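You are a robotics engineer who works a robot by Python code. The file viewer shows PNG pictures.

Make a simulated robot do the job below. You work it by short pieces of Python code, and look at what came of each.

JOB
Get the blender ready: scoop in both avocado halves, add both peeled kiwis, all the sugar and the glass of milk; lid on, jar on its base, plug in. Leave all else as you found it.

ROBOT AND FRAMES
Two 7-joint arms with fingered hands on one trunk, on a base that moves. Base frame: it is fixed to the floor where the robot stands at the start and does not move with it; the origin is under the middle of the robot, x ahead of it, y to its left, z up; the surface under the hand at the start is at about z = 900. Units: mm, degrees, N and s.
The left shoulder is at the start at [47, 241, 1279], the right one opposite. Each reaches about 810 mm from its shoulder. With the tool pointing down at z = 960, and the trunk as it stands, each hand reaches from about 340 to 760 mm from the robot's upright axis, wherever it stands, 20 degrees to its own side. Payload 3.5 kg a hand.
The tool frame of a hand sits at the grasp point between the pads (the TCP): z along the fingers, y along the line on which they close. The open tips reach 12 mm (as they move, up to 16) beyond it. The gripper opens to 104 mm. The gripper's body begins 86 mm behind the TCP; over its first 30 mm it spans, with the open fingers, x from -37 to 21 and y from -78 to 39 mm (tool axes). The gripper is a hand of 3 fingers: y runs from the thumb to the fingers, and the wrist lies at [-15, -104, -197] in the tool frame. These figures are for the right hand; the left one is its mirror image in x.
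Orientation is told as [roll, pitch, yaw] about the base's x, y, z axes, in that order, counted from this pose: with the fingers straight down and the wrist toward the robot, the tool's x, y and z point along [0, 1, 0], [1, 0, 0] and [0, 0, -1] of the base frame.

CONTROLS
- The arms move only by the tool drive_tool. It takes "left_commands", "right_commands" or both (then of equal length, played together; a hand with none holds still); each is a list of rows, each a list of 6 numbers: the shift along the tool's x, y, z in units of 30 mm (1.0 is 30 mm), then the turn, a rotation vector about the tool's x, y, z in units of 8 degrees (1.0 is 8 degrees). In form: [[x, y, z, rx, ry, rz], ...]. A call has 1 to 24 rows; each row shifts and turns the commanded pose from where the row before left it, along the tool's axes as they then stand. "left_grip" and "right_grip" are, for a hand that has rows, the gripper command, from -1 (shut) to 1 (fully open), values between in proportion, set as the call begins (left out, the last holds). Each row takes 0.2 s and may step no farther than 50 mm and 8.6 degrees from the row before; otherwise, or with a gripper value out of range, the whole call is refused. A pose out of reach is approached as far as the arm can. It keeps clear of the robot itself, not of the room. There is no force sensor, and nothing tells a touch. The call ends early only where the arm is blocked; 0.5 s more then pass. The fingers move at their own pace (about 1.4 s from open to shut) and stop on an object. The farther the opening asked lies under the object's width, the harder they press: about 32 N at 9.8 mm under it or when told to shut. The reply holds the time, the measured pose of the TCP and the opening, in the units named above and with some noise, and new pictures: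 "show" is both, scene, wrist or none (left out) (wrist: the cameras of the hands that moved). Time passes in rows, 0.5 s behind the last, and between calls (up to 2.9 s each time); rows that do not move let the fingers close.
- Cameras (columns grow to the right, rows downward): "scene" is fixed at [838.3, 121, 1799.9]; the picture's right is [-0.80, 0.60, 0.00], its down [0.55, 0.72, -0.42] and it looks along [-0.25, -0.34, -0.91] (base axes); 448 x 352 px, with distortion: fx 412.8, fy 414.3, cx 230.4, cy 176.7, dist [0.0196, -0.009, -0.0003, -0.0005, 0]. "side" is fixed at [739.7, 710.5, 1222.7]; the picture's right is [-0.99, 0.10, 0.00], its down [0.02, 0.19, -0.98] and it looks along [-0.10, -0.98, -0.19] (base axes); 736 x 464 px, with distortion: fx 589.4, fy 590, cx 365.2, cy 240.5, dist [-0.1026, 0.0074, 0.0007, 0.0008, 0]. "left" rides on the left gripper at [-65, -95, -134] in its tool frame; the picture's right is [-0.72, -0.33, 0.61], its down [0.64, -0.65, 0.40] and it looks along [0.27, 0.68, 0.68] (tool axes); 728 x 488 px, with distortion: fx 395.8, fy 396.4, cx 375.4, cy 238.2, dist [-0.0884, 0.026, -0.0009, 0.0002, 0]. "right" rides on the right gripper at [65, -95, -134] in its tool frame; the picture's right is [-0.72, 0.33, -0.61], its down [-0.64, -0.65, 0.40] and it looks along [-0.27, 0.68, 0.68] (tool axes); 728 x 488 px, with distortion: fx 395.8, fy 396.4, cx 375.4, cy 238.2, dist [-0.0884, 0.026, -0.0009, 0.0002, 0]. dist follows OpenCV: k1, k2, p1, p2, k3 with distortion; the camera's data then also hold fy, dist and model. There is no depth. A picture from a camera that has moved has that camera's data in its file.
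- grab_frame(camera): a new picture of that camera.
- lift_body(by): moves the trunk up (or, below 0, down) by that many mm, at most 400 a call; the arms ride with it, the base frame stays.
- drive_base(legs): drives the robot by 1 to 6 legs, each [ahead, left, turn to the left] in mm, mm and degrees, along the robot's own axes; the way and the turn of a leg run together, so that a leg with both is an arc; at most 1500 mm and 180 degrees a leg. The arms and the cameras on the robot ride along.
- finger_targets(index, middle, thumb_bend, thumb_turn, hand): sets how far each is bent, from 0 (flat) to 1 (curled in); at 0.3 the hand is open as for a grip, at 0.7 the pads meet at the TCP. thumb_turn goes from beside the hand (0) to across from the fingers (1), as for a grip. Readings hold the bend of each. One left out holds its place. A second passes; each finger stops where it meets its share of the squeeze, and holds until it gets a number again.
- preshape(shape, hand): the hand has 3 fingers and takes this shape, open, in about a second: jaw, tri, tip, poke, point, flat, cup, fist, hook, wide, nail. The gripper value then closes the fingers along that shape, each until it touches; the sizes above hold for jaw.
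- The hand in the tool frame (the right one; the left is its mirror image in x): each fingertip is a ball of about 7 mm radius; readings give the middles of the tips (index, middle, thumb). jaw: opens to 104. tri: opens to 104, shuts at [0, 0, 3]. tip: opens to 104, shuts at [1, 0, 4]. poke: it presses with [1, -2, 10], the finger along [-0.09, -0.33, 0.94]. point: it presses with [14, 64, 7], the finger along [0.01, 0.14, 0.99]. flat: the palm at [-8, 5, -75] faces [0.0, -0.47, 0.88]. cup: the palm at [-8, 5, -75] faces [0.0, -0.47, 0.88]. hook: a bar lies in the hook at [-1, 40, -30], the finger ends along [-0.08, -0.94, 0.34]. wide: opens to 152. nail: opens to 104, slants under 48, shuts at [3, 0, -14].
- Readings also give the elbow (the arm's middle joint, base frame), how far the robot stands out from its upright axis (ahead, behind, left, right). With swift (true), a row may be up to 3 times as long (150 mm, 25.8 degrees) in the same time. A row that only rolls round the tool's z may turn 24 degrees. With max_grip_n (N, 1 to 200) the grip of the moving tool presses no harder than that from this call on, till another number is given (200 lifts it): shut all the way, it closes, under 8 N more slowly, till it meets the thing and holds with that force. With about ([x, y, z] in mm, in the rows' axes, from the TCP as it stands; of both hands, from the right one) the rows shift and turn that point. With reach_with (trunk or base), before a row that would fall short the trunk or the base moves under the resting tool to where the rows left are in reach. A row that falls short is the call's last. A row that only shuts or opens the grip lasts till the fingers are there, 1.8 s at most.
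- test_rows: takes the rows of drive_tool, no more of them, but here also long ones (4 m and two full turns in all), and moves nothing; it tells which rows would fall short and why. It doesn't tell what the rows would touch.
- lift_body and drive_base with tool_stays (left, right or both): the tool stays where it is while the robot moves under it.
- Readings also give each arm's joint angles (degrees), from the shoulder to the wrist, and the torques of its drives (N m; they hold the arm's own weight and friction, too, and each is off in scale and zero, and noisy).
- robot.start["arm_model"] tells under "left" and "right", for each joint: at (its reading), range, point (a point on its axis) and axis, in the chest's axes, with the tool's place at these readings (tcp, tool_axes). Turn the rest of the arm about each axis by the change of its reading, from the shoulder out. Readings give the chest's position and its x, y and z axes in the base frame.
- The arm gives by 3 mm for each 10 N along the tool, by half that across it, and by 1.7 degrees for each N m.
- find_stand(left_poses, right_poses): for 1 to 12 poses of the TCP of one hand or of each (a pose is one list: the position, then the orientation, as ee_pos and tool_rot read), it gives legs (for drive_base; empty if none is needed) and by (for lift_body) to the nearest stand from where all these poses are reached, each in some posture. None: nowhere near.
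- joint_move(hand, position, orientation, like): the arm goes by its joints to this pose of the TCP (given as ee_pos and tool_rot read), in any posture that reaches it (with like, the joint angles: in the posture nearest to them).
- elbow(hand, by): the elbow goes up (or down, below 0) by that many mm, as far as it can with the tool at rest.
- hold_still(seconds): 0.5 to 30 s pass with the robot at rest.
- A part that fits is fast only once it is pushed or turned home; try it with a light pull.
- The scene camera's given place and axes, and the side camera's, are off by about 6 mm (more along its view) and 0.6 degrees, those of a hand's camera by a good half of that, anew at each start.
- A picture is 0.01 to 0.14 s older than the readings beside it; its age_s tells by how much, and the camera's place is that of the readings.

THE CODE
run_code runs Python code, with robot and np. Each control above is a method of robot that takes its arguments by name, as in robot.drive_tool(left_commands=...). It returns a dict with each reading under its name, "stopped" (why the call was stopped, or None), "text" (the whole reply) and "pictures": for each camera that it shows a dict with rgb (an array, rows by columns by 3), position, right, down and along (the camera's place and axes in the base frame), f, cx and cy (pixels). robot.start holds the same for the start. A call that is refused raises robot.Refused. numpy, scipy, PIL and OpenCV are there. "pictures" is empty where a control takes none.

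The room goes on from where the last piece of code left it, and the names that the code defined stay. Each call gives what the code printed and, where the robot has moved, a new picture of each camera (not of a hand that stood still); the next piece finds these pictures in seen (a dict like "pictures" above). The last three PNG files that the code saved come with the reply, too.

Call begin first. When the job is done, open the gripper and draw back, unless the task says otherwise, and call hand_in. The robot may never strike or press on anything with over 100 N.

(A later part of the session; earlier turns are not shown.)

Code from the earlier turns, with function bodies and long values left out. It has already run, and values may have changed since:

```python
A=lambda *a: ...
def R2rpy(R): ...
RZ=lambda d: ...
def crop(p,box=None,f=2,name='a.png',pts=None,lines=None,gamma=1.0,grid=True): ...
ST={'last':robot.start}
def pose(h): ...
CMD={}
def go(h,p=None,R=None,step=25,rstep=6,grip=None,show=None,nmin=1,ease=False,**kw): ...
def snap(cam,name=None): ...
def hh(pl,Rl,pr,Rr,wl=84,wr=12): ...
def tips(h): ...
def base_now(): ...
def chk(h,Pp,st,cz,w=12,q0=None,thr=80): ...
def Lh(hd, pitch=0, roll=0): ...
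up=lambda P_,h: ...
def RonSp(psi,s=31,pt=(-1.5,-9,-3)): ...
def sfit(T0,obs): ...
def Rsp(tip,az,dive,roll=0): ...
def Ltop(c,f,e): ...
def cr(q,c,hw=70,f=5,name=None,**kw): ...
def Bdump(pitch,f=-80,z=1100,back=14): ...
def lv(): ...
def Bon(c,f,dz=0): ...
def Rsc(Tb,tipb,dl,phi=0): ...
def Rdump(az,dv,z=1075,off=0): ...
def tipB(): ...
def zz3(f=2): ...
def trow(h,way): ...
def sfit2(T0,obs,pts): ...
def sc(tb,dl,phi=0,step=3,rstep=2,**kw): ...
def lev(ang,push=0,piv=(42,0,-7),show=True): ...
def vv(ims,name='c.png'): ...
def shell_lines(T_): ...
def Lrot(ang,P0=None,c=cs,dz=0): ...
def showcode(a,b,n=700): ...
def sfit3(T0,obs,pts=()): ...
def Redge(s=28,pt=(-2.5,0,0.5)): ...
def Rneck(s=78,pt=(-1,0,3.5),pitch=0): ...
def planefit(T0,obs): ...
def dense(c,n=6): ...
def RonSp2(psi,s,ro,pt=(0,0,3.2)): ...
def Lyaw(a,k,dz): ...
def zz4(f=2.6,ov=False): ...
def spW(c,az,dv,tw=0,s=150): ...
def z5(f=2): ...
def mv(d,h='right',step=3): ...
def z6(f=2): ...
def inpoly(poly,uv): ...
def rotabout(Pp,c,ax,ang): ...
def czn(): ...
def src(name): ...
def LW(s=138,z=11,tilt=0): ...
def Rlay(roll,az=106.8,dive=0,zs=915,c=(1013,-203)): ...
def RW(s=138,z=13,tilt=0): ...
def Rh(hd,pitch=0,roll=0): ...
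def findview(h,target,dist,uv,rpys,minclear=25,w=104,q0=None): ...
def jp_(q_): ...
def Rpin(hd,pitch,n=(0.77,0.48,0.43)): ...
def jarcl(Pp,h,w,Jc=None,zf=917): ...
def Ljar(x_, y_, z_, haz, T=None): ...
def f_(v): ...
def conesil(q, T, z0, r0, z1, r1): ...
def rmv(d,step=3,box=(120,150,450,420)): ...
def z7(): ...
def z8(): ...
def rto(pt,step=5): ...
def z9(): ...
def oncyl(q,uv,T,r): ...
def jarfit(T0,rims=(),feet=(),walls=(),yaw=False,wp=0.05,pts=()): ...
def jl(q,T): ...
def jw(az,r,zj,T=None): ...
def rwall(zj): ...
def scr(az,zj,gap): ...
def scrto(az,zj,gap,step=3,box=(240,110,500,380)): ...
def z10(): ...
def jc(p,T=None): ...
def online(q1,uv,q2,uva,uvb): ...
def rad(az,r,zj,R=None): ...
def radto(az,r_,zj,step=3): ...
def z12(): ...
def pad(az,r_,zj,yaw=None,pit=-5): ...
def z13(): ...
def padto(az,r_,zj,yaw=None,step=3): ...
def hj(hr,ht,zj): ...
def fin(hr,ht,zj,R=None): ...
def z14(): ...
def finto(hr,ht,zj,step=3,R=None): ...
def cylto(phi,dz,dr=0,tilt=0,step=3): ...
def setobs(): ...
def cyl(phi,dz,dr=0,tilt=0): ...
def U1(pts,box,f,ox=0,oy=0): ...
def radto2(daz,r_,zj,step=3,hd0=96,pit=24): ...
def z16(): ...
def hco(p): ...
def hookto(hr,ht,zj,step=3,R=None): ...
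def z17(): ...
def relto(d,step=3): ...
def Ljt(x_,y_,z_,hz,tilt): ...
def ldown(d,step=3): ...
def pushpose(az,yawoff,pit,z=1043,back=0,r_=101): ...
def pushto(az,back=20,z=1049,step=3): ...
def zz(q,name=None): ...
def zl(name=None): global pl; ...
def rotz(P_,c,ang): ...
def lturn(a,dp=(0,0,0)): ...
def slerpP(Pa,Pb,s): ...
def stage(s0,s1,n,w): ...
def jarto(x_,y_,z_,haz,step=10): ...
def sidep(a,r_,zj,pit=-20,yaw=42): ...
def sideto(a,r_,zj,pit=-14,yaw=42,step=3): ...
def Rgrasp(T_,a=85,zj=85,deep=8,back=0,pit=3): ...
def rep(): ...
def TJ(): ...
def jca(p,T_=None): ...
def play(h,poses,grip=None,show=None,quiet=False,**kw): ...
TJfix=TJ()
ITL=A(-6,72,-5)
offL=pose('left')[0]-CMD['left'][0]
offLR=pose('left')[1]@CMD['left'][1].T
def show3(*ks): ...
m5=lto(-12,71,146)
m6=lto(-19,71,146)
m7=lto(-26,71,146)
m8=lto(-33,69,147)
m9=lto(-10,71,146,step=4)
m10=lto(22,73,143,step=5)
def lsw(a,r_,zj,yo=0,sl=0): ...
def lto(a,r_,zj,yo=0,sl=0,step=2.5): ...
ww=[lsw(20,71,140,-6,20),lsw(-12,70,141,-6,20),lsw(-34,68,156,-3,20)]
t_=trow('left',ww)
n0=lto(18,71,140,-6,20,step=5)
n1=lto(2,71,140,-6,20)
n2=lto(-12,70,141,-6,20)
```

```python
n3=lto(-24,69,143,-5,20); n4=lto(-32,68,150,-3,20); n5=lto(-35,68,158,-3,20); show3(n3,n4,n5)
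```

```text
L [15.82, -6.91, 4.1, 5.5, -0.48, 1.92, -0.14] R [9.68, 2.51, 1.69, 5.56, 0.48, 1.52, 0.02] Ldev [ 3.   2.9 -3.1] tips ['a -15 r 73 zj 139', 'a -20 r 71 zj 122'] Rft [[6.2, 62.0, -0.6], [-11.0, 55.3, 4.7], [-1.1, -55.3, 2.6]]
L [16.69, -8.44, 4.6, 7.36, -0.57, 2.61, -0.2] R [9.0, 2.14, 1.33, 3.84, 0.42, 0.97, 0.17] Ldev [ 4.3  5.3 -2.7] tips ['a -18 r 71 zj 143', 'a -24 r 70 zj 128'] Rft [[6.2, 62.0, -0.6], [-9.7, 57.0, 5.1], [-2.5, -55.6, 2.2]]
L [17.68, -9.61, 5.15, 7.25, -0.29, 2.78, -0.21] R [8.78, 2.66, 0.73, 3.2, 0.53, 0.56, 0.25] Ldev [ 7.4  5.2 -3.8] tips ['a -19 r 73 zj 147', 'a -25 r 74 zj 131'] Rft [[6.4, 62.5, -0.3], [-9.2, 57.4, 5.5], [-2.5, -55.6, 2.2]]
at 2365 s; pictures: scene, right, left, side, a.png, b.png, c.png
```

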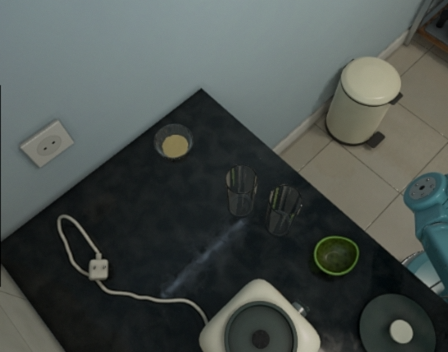

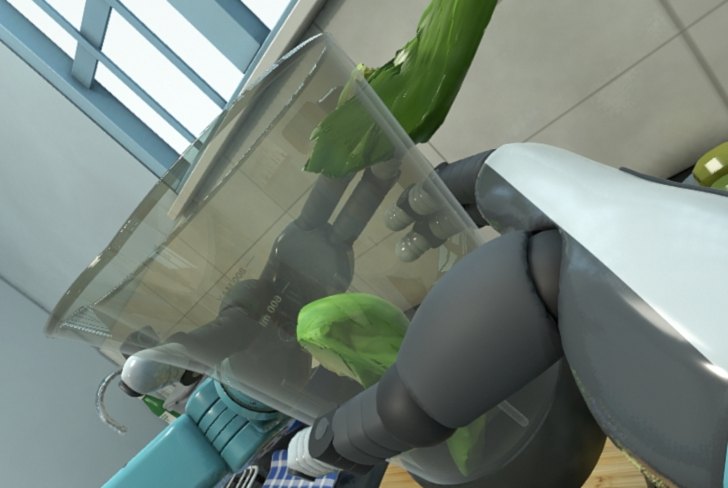

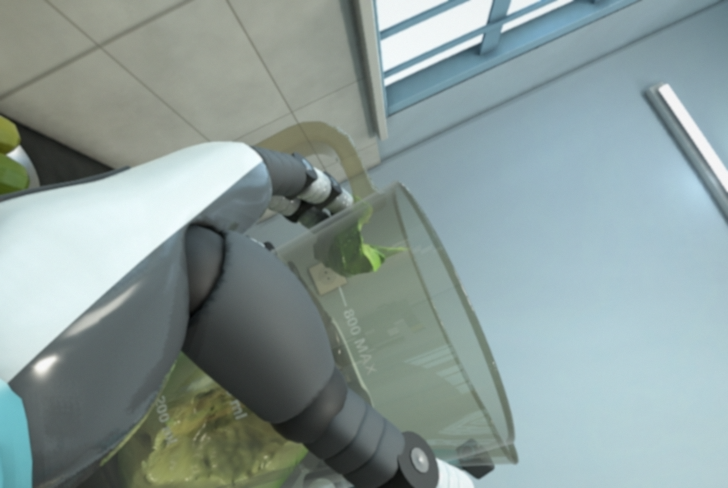

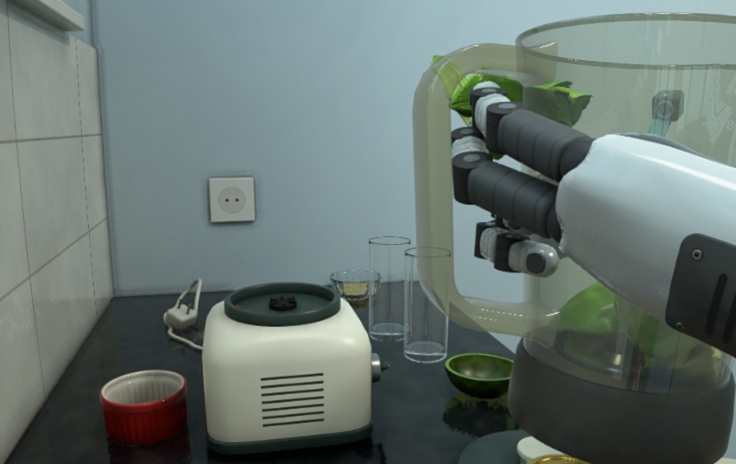

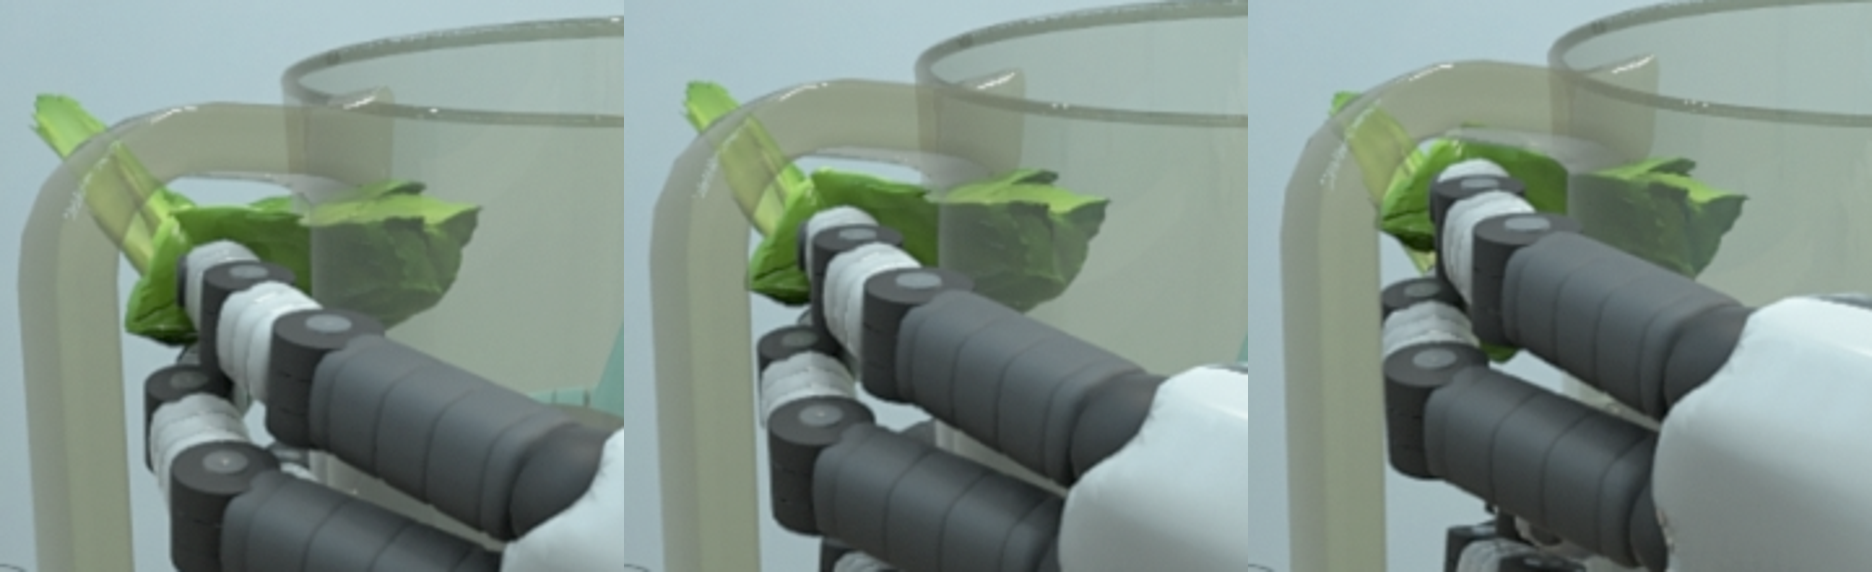

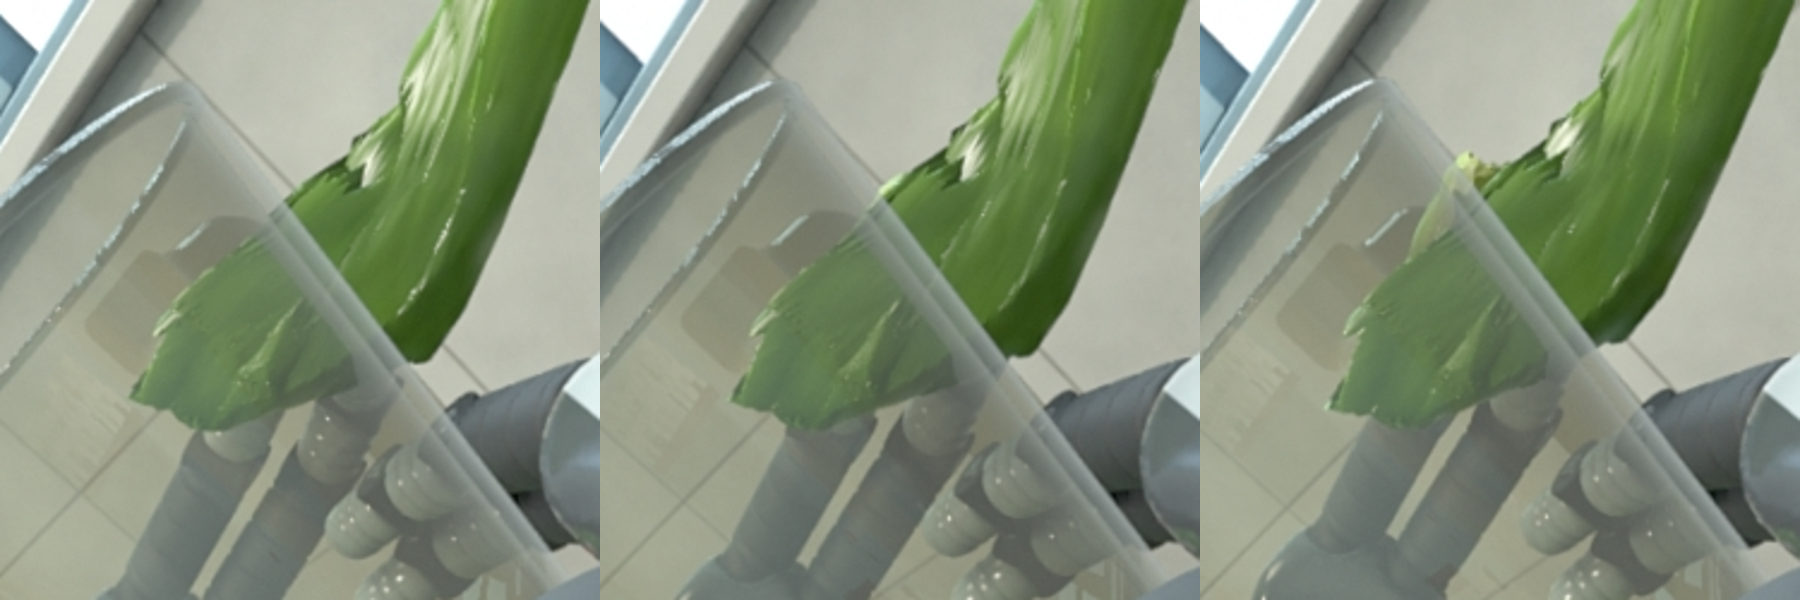

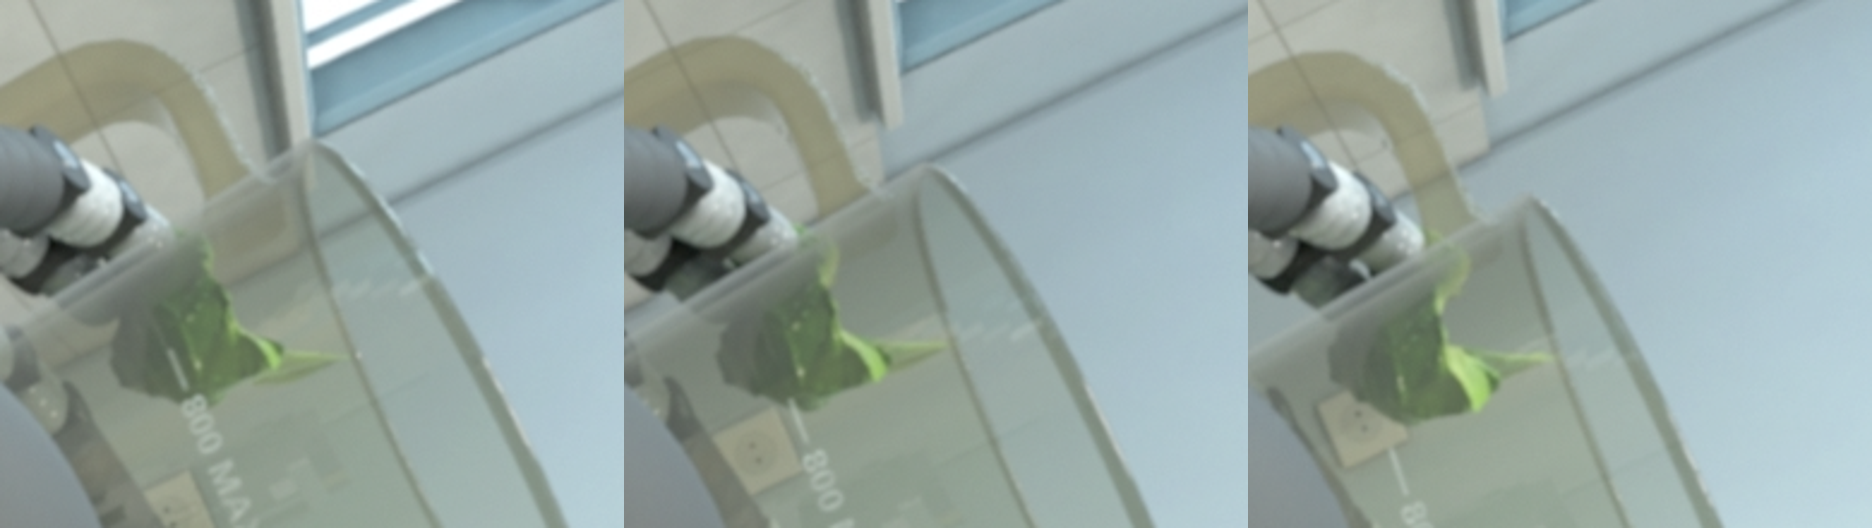

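```python
n6=lto(-35,66,167,-3,20); n7=lto(-24,66,166,-5,20); n8=lto(-14,66,161,-6,20); show3(n6,n7,n8)
```

```text
L [19.15, -9.18, 5.96, 7.59, 0.02, 3.54, -0.24] R [7.84, 3.97, 0.6, 1.8, 0.42, 0.05, 0.43] Ldev [ 5.9  6.9 -5.8] tips ['a -19 r 72 zj 152', 'a -24 r 72 zj 136'] Rft [[6.2, 60.7, -1.1], [-10.0, 56.3, 5.2], [-0.5, -55.9, 2.0]]
L [18.96, -6.14, 7.95, 5.94, 0.1, 3.25, -0.28] R [7.86, 4.29, 2.28, 1.8, 0.22, 0.32, 0.56] Ldev [ 3.4  3.2 -5.3] tips ['a -17 r 71 zj 152', 'a -23 r 69 zj 138'] Rft [[6.2, 60.7, -1.1], [-11.0, 55.7, 5.1], [-0.5, -55.9, 2.0]]
L [16.39, -3.5, 8.37, 5.7, 0.06, 2.43, -0.33] R [8.4, 4.6, 3.19, 2.21, 0.13, 0.84, 0.51] Ldev [ 2.1  1.3 -4.2] tips ['a -11 r 70 zj 149', 'a -18 r 68 zj 134'] Rft [[6.0, 61.5, -1.0], [-12.2, 55.9, 4.4], [-0.5, -55.9, 2.0]]
at 2369 s; pictures: scene, right, left, side, a.png, b.png, c.png
```

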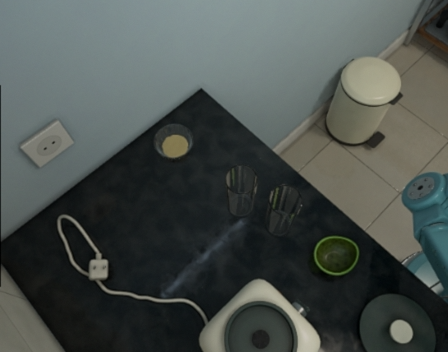

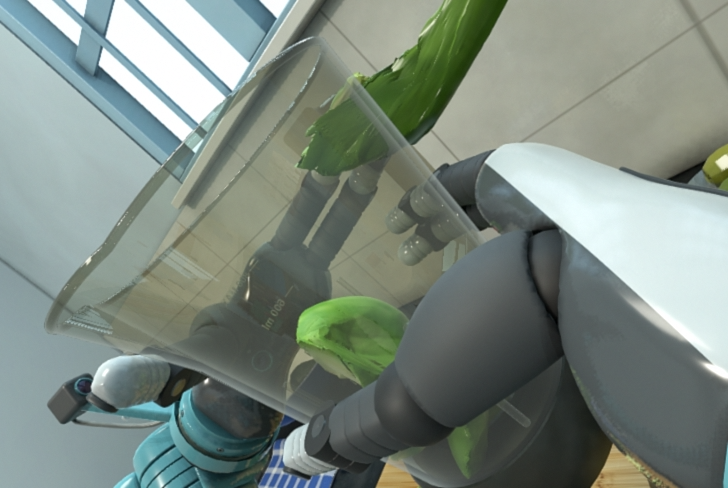

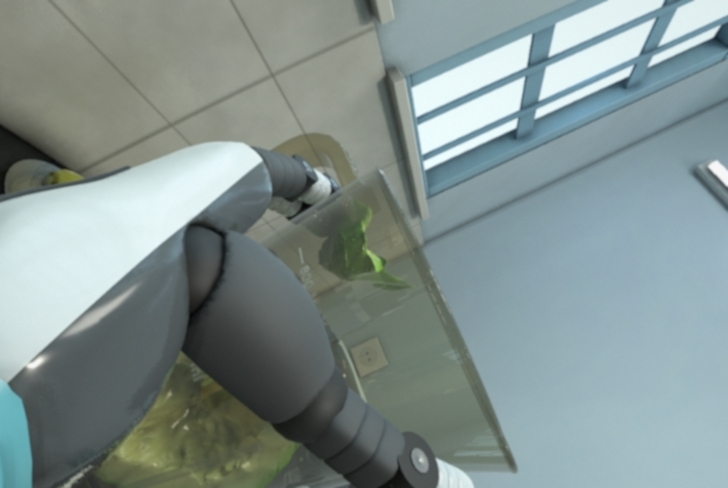

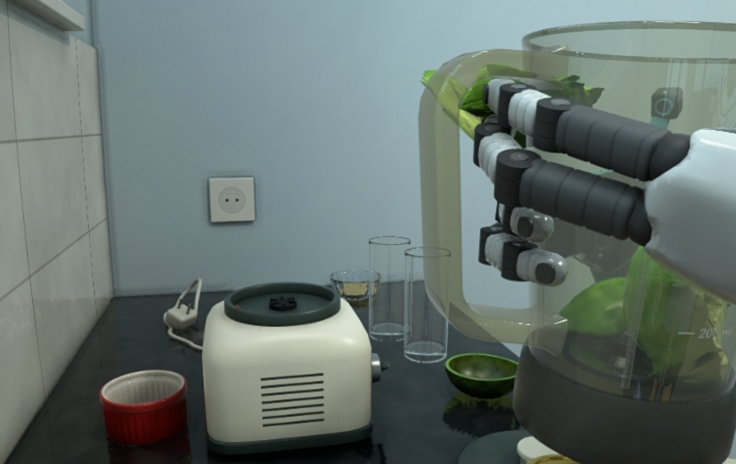

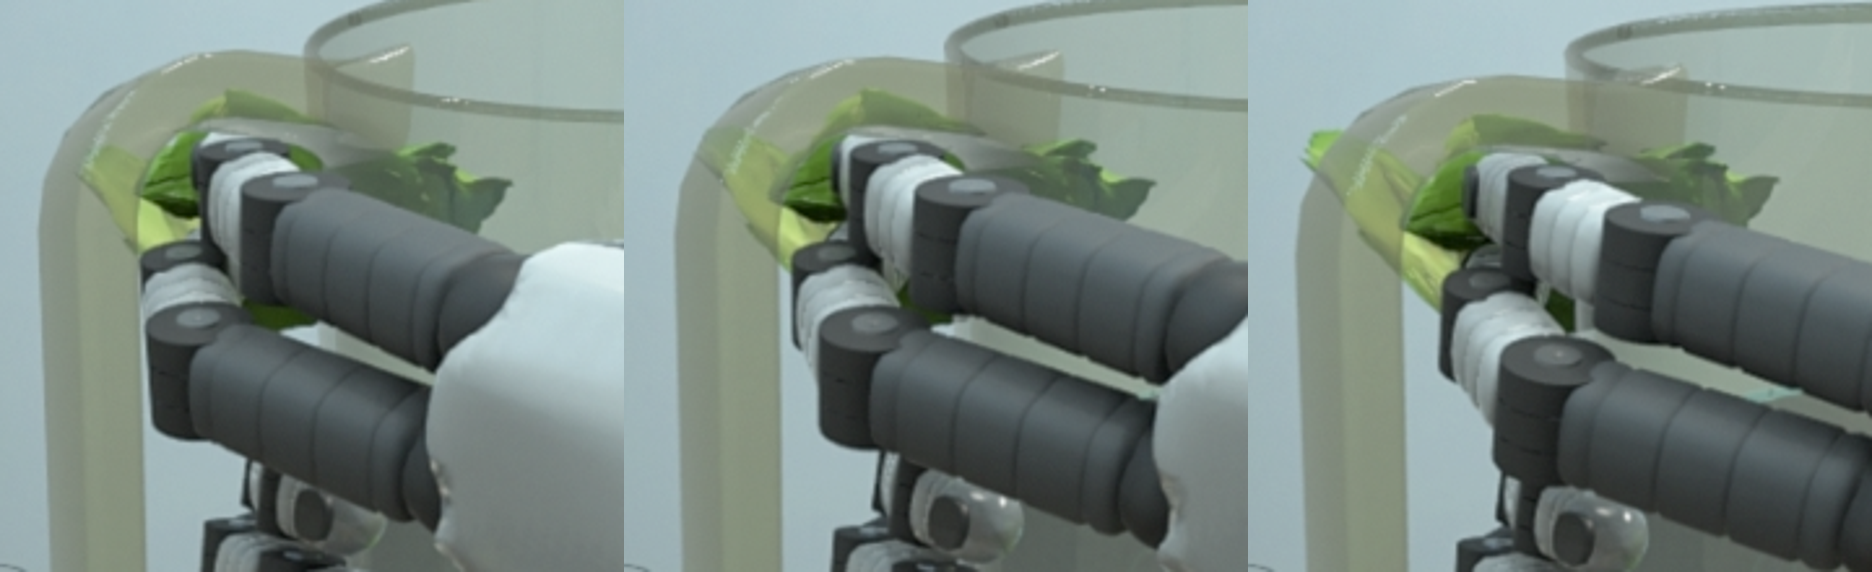

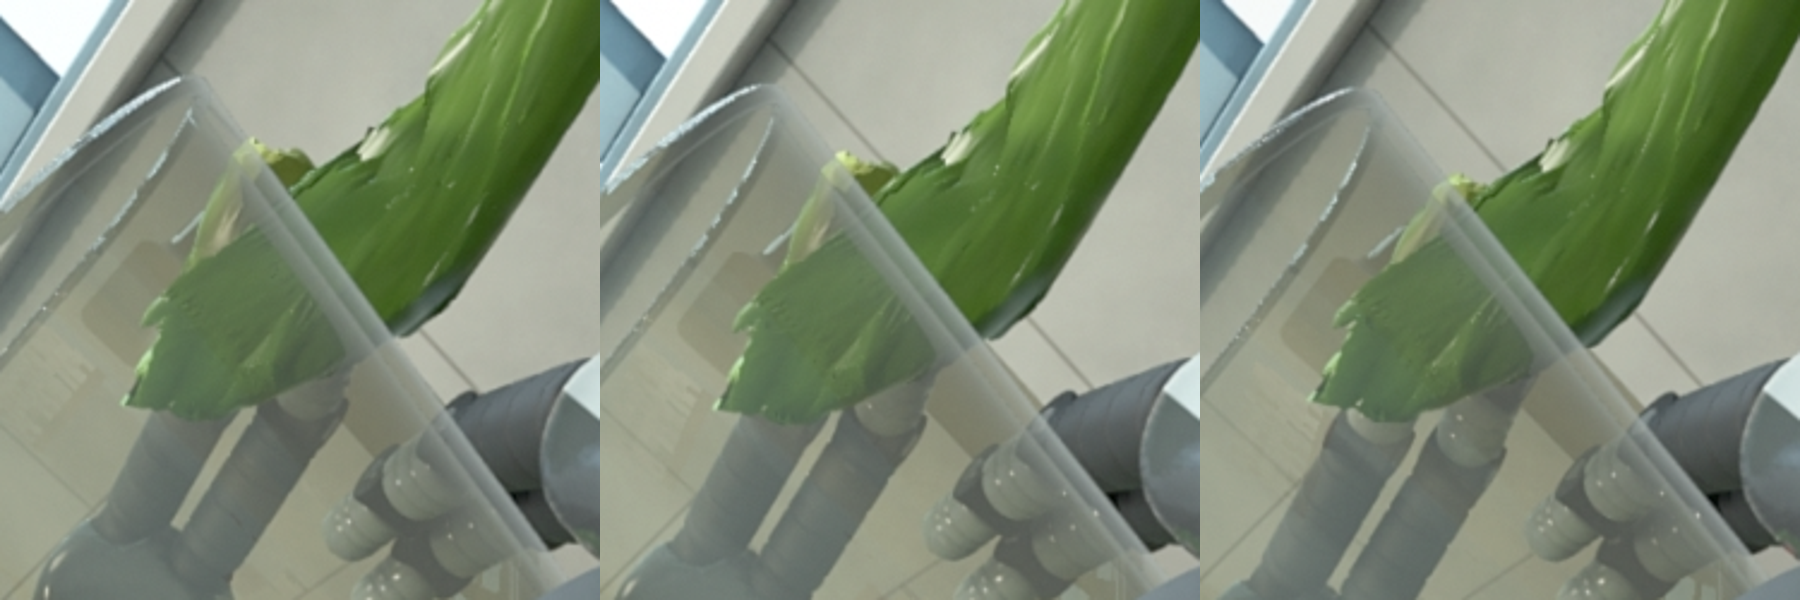

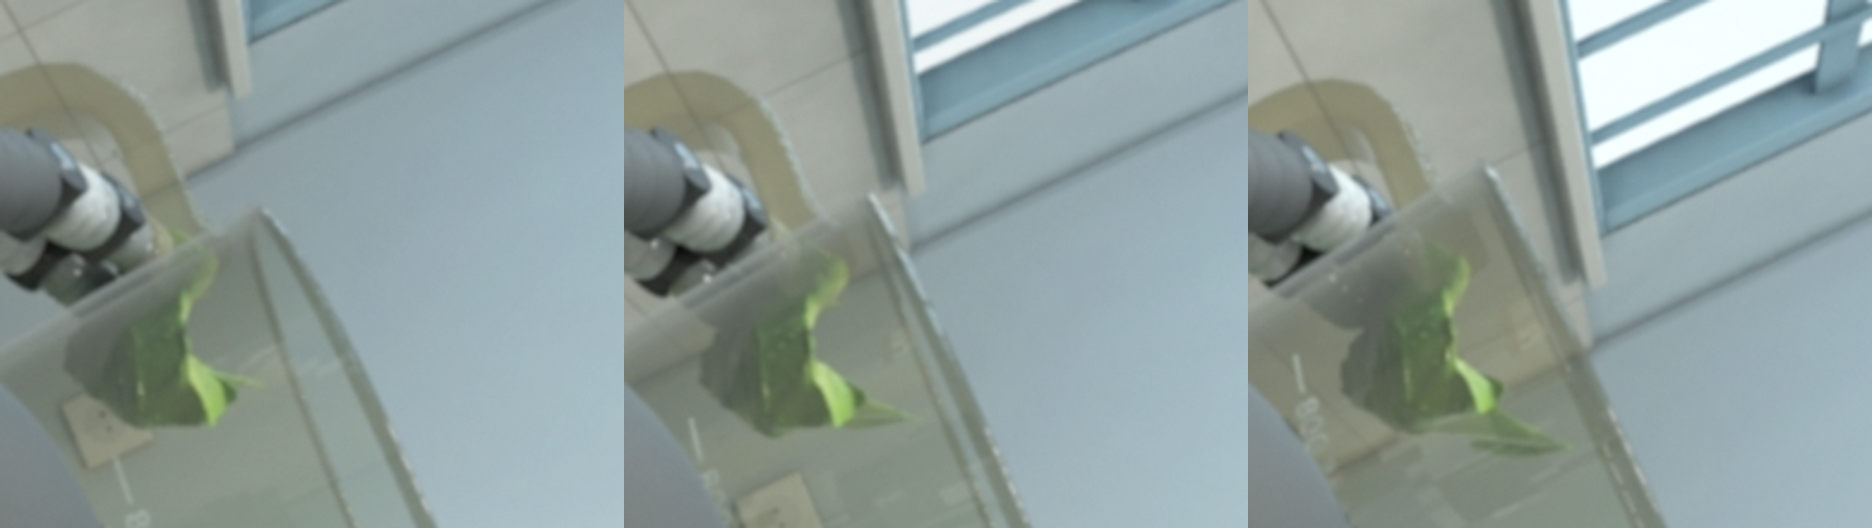

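```python
n9=lto(0,68,150,-6,20,step=4); n10=lto(20,72,142,-4,8,step=5); show3(n9,n10)
```

```text
L [14.46, -1.78, 5.98, 3.44, -0.07, 1.12, -0.09] R [10.23, 3.79, 3.61, 5.35, 0.38, 1.79, 0.22] Ldev [-0.1 -2.  -1.9] tips ['a -1 r 67 zj 146', 'a -7 r 67 zj 131'] Rft [[5.0, 61.2, -0.6], [-12.2, 55.9, 4.4], [-0.5, -55.9, 2.0]]
L [11.19, -4.12, 3.56, 4.74, -0.34, 0.71, -0.16] R [10.17, 3.82, 3.99, 6.07, 0.29, 2.13, 0.05] Ldev [-1.5 -1.8 -1.7] tips ['a 21 r 70 zj 138', 'a 17 r 69 zj 121'] Rft [[5.0, 61.2, -0.6], [-12.2, 55.9, 4.4], [-1.9, -56.6, 2.2]]
at 2374 s; pictures: scene, left, side, a.png, b.png, c.png
```

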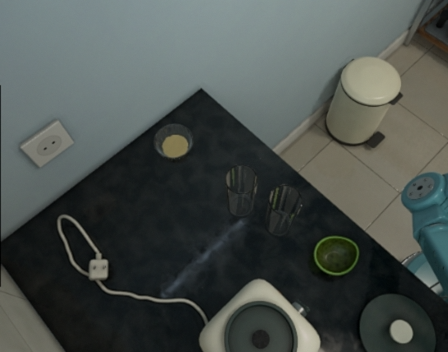

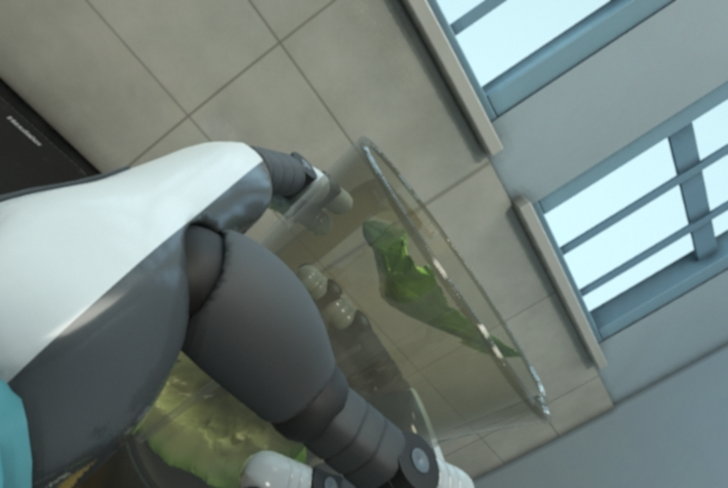

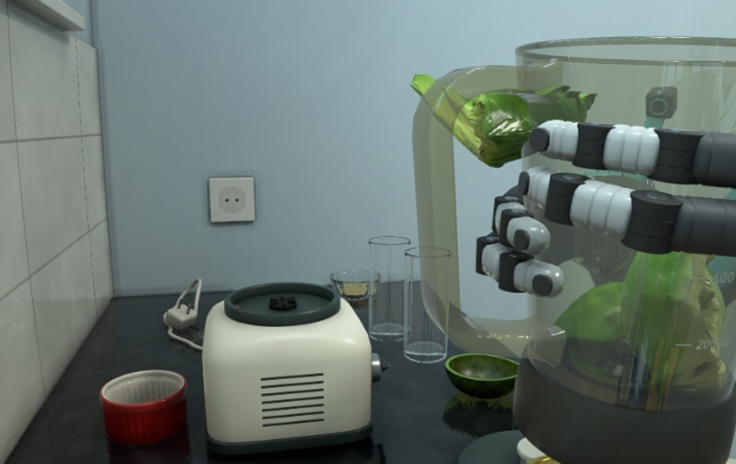

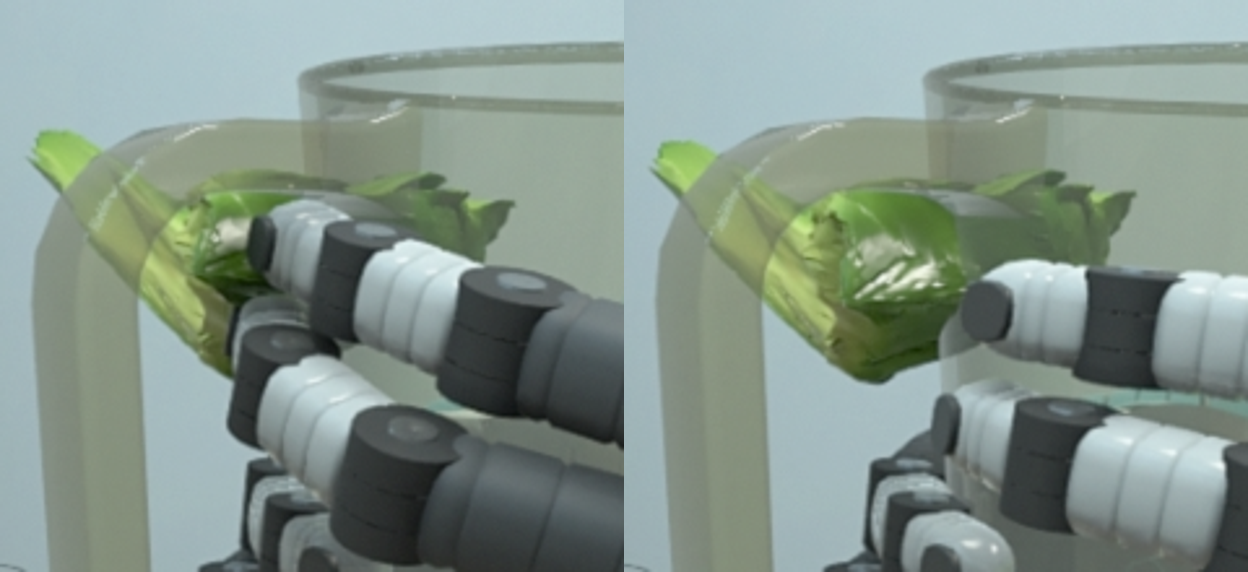

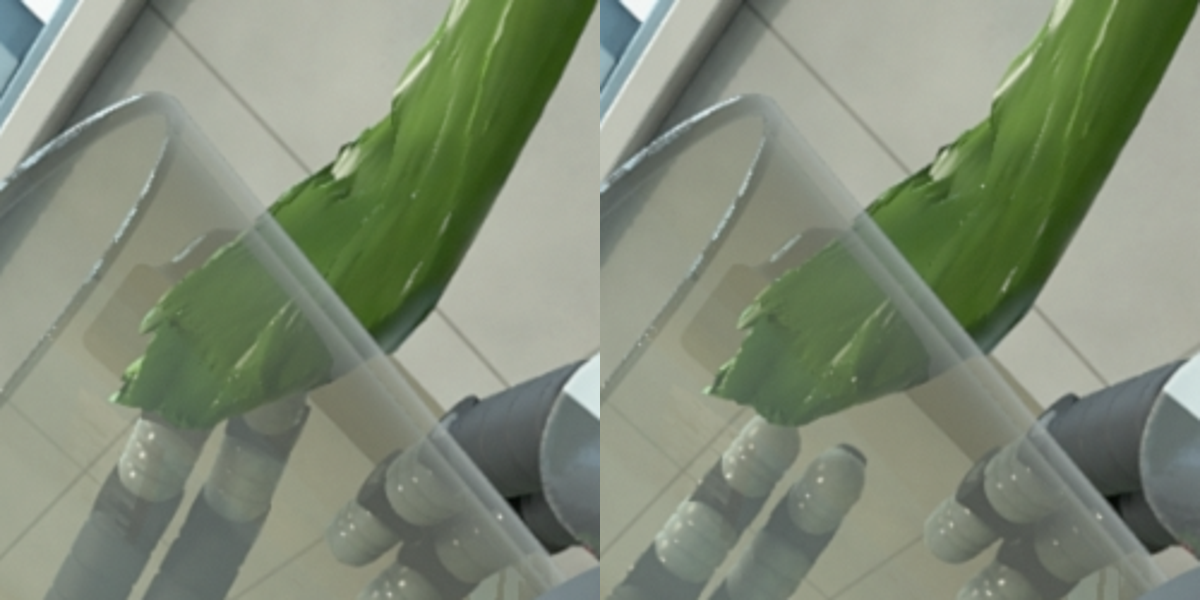

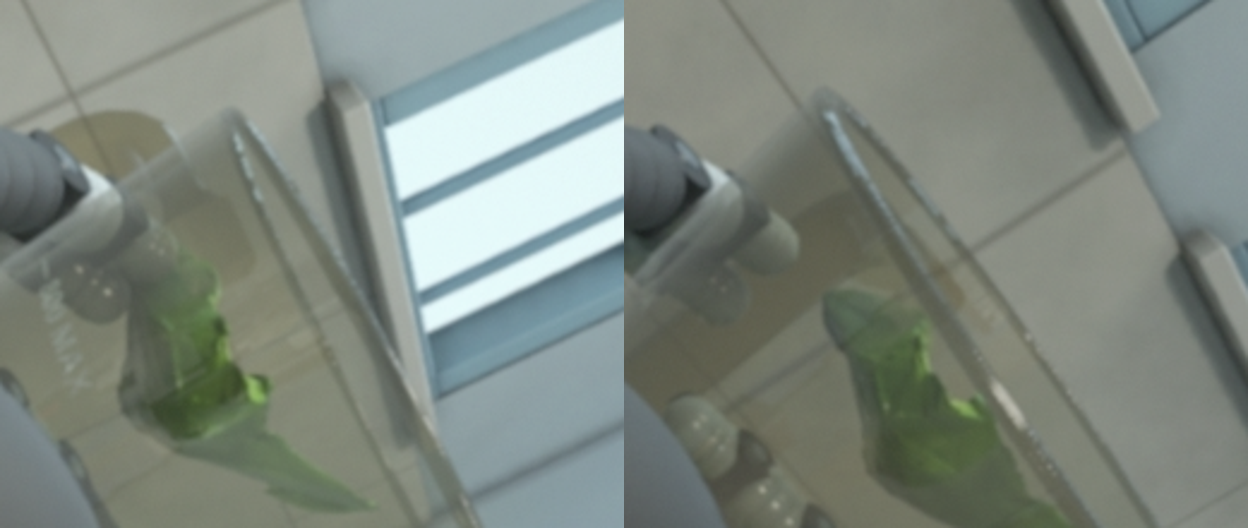

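```python
o0=lto(13,64,148,-4,5); o1=lto(-6,61,149,-4,5); o2=lto(-22,59,150,-2,5); show3(o0,o1,o2)
```

```text
L [12.55, -3.37, 3.62, 4.43, -0.1, 1.19, -0.21] R [9.43, 3.14, 3.78, 5.51, 0.24, 1.9, 0.0] Ldev [-0.9 -2.  -1.3] tips ['a 14 r 63 zj 144', 'a 10 r 62 zj 127'] Rft [[5.0, 61.2, -0.6], [-10.7, 56.0, 4.7], [-1.9, -56.6, 2.2]]
L [14.28, -2.54, 5.95, 3.36, -0.11, 1.26, -0.15] R [10.52, 3.27, 3.28, 5.3, 0.26, 1.9, 0.15] Ldev [ 0.7  0.8 -3.1] tips ['a -1 r 63 zj 145', 'a -4 r 61 zj 127'] Rft [[5.0, 61.2, -0.6], [-10.7, 56.0, 4.7], [-1.6, -55.8, 1.7]]
L [15.44, -5.38, 7.12, 3.74, -0.55, 1.85, -0.26] R [9.71, 2.77, 2.19, 5.25, 0.34, 1.5, 0.06] Ldev [ 2.8  4.7 -3.2] tips ['a -10 r 61 zj 145', 'a -14 r 61 zj 128'] Rft [[5.0, 61.2, -0.6], [-10.7, 56.0, 4.7], [-1.6, -55.8, 1.7]]
at 2379 s; pictures: scene, left, side, a.png, b.png, c.png
```

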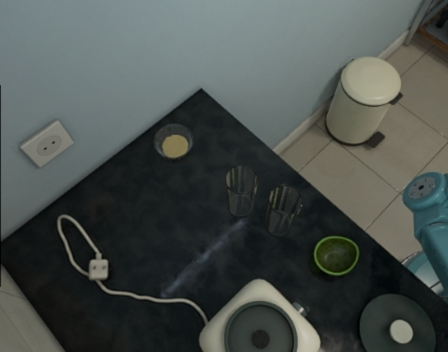

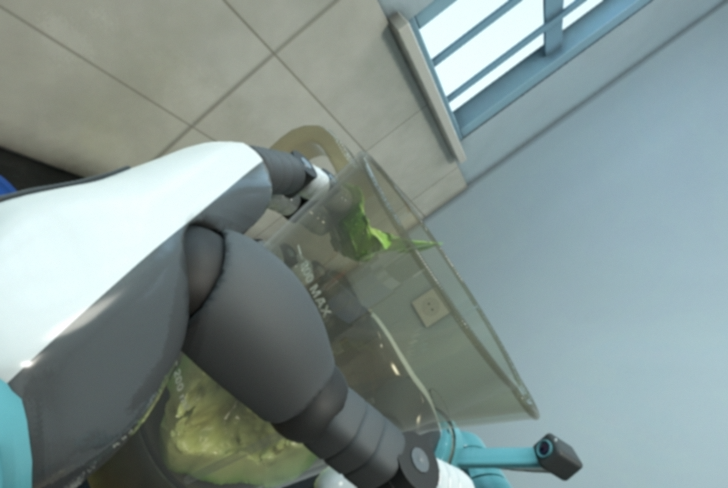

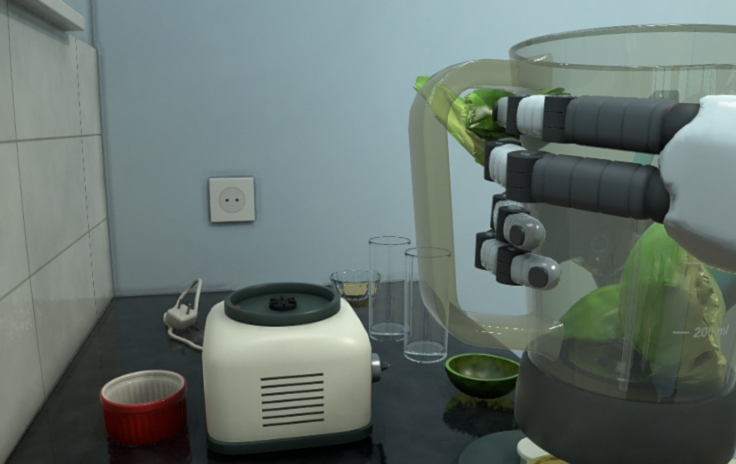

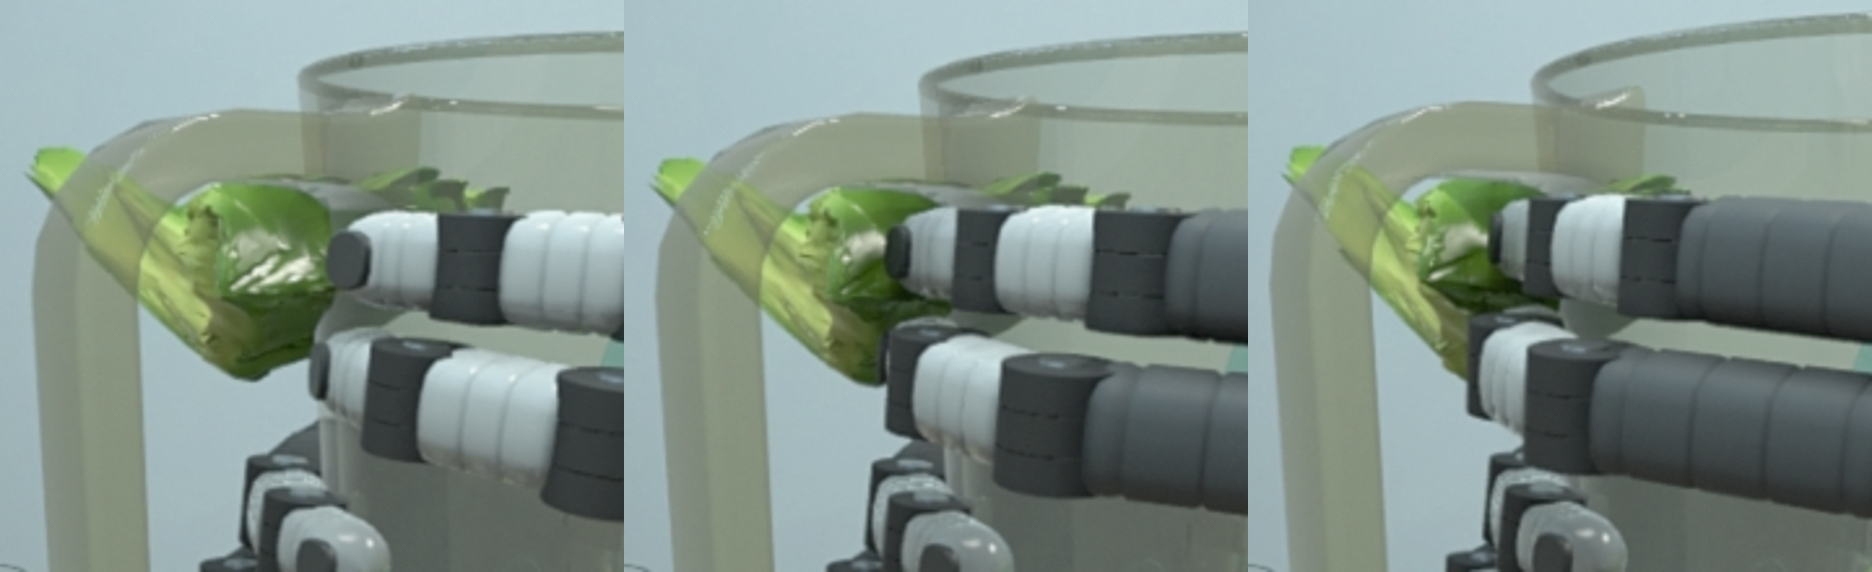

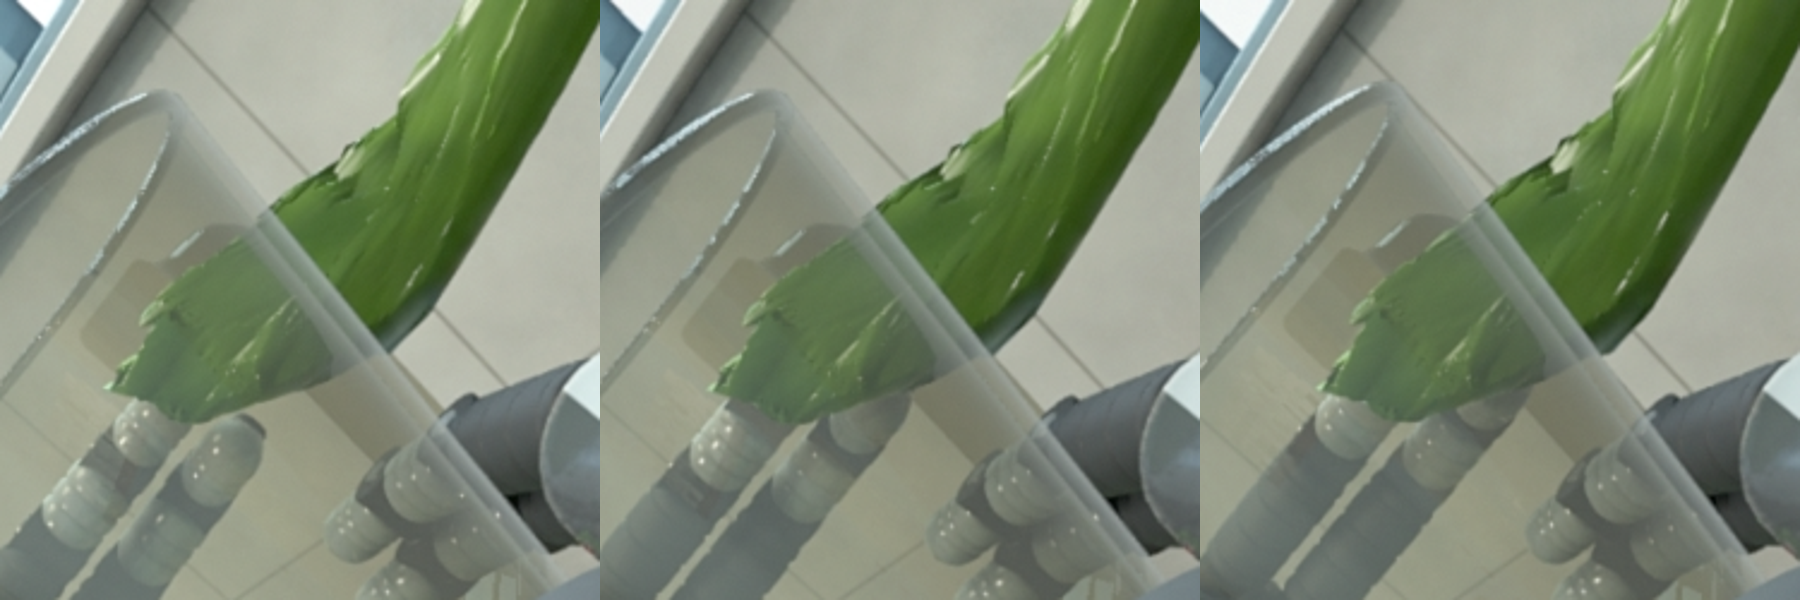

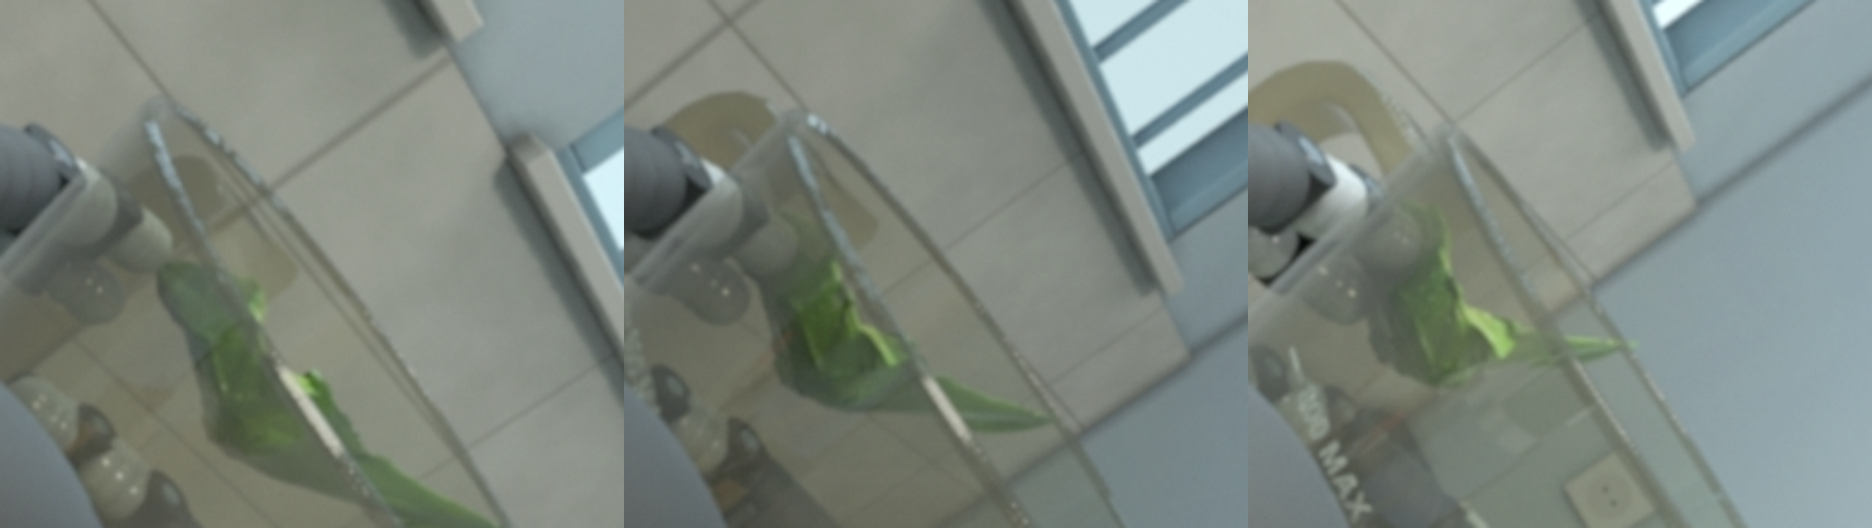

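```python
o3=lto(-34,57,151,0,5)
CRs=CMD['right']; axJ=TJfix[1][:,2]; cJ=TJfix[0]
def look3():
    r=ST['last']
    print('L',r['left_joint torques'],'R',r['right_joint torques'],'Ldev',(pose('left')[0]-CMD['left'][0]-offL).round(1),'tips',[jca(t) for t in tips('left')[:2]],r['left_fingertips'][:2],'Rft',r['right_fingertips'])
    q=snap('side'); q2=snap('right'); q3=snap('left')
    return crop(q,(400,20,640,240),2.6,None,gamma=0.8,grid=False),crop(q2,(250,0,500,250),2.4,None,gamma=0.8,grid=False),crop(q3,(280,100,540,320),2.4,None,gamma=0.8,grid=False)
def rturn(ang,dp=(0,0,0)):
    P_=rotabout(CRs,cJ,axJ,ang); go('right',P_[0]+A(dp),P_[1],step=2,rstep=1.5,quiet=True); return look3()
o4=rturn(7); o5=rturn(14); show3(o3,o4,o5)
```

```text
L [15.85, -8.01, 6.97, 5.39, -0.78, 2.77, -0.29] R [9.63, 2.4, 1.33, 4.29, 0.33, 1.09, 0.18] Ldev [ 5.9  7.8 -1.4] tips ['a -15 r 63 zj 147', 'a -18 r 63 zj 130'] Rft [[6.4, 61.4, -1.4], [-9.2, 56.1, 3.7], [-1.2, -56.3, 1.3]]
L [15.59, -10.53, 7.1, 6.77, -1.29, 3.45, -0.31] R [10.69, 3.39, 1.7, 4.23, 0.3, 0.83, 0.28] Ldev [ 7.7  9.  -0.9] tips ['a -18 r 63 zj 149', 'a -20 r 62 zj 130'] [[-7.3, 72.5, -4.7], [11.0, 72.6, -3.9]] Rft [[6.4, 61.4, -1.4], [-9.9, 55.6, 4.7], [-1.2, -56.3, 1.3]]
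L [15.56, -12.2, 6.91, 7.69, -1.47, 3.58, -0.25] R [12.25, 2.62, 1.22, 3.81, 0.63, 0.63, 0.39] Ldev [ 8.6 11.4 -1. ] tips ['a -22 r 61 zj 148', 'a -23 r 62 zj 131'] [[-6.2, 70.6, -4.9], [10.3, 72.3, -5.2]] Rft [[6.4, 61.7, -0.8], [-7.6, 57.3, 3.8], [-3.8, -55.0, 2.5]]
at 2383 s; pictures: scene, right, left, side, a.png, b.png, c.png
```

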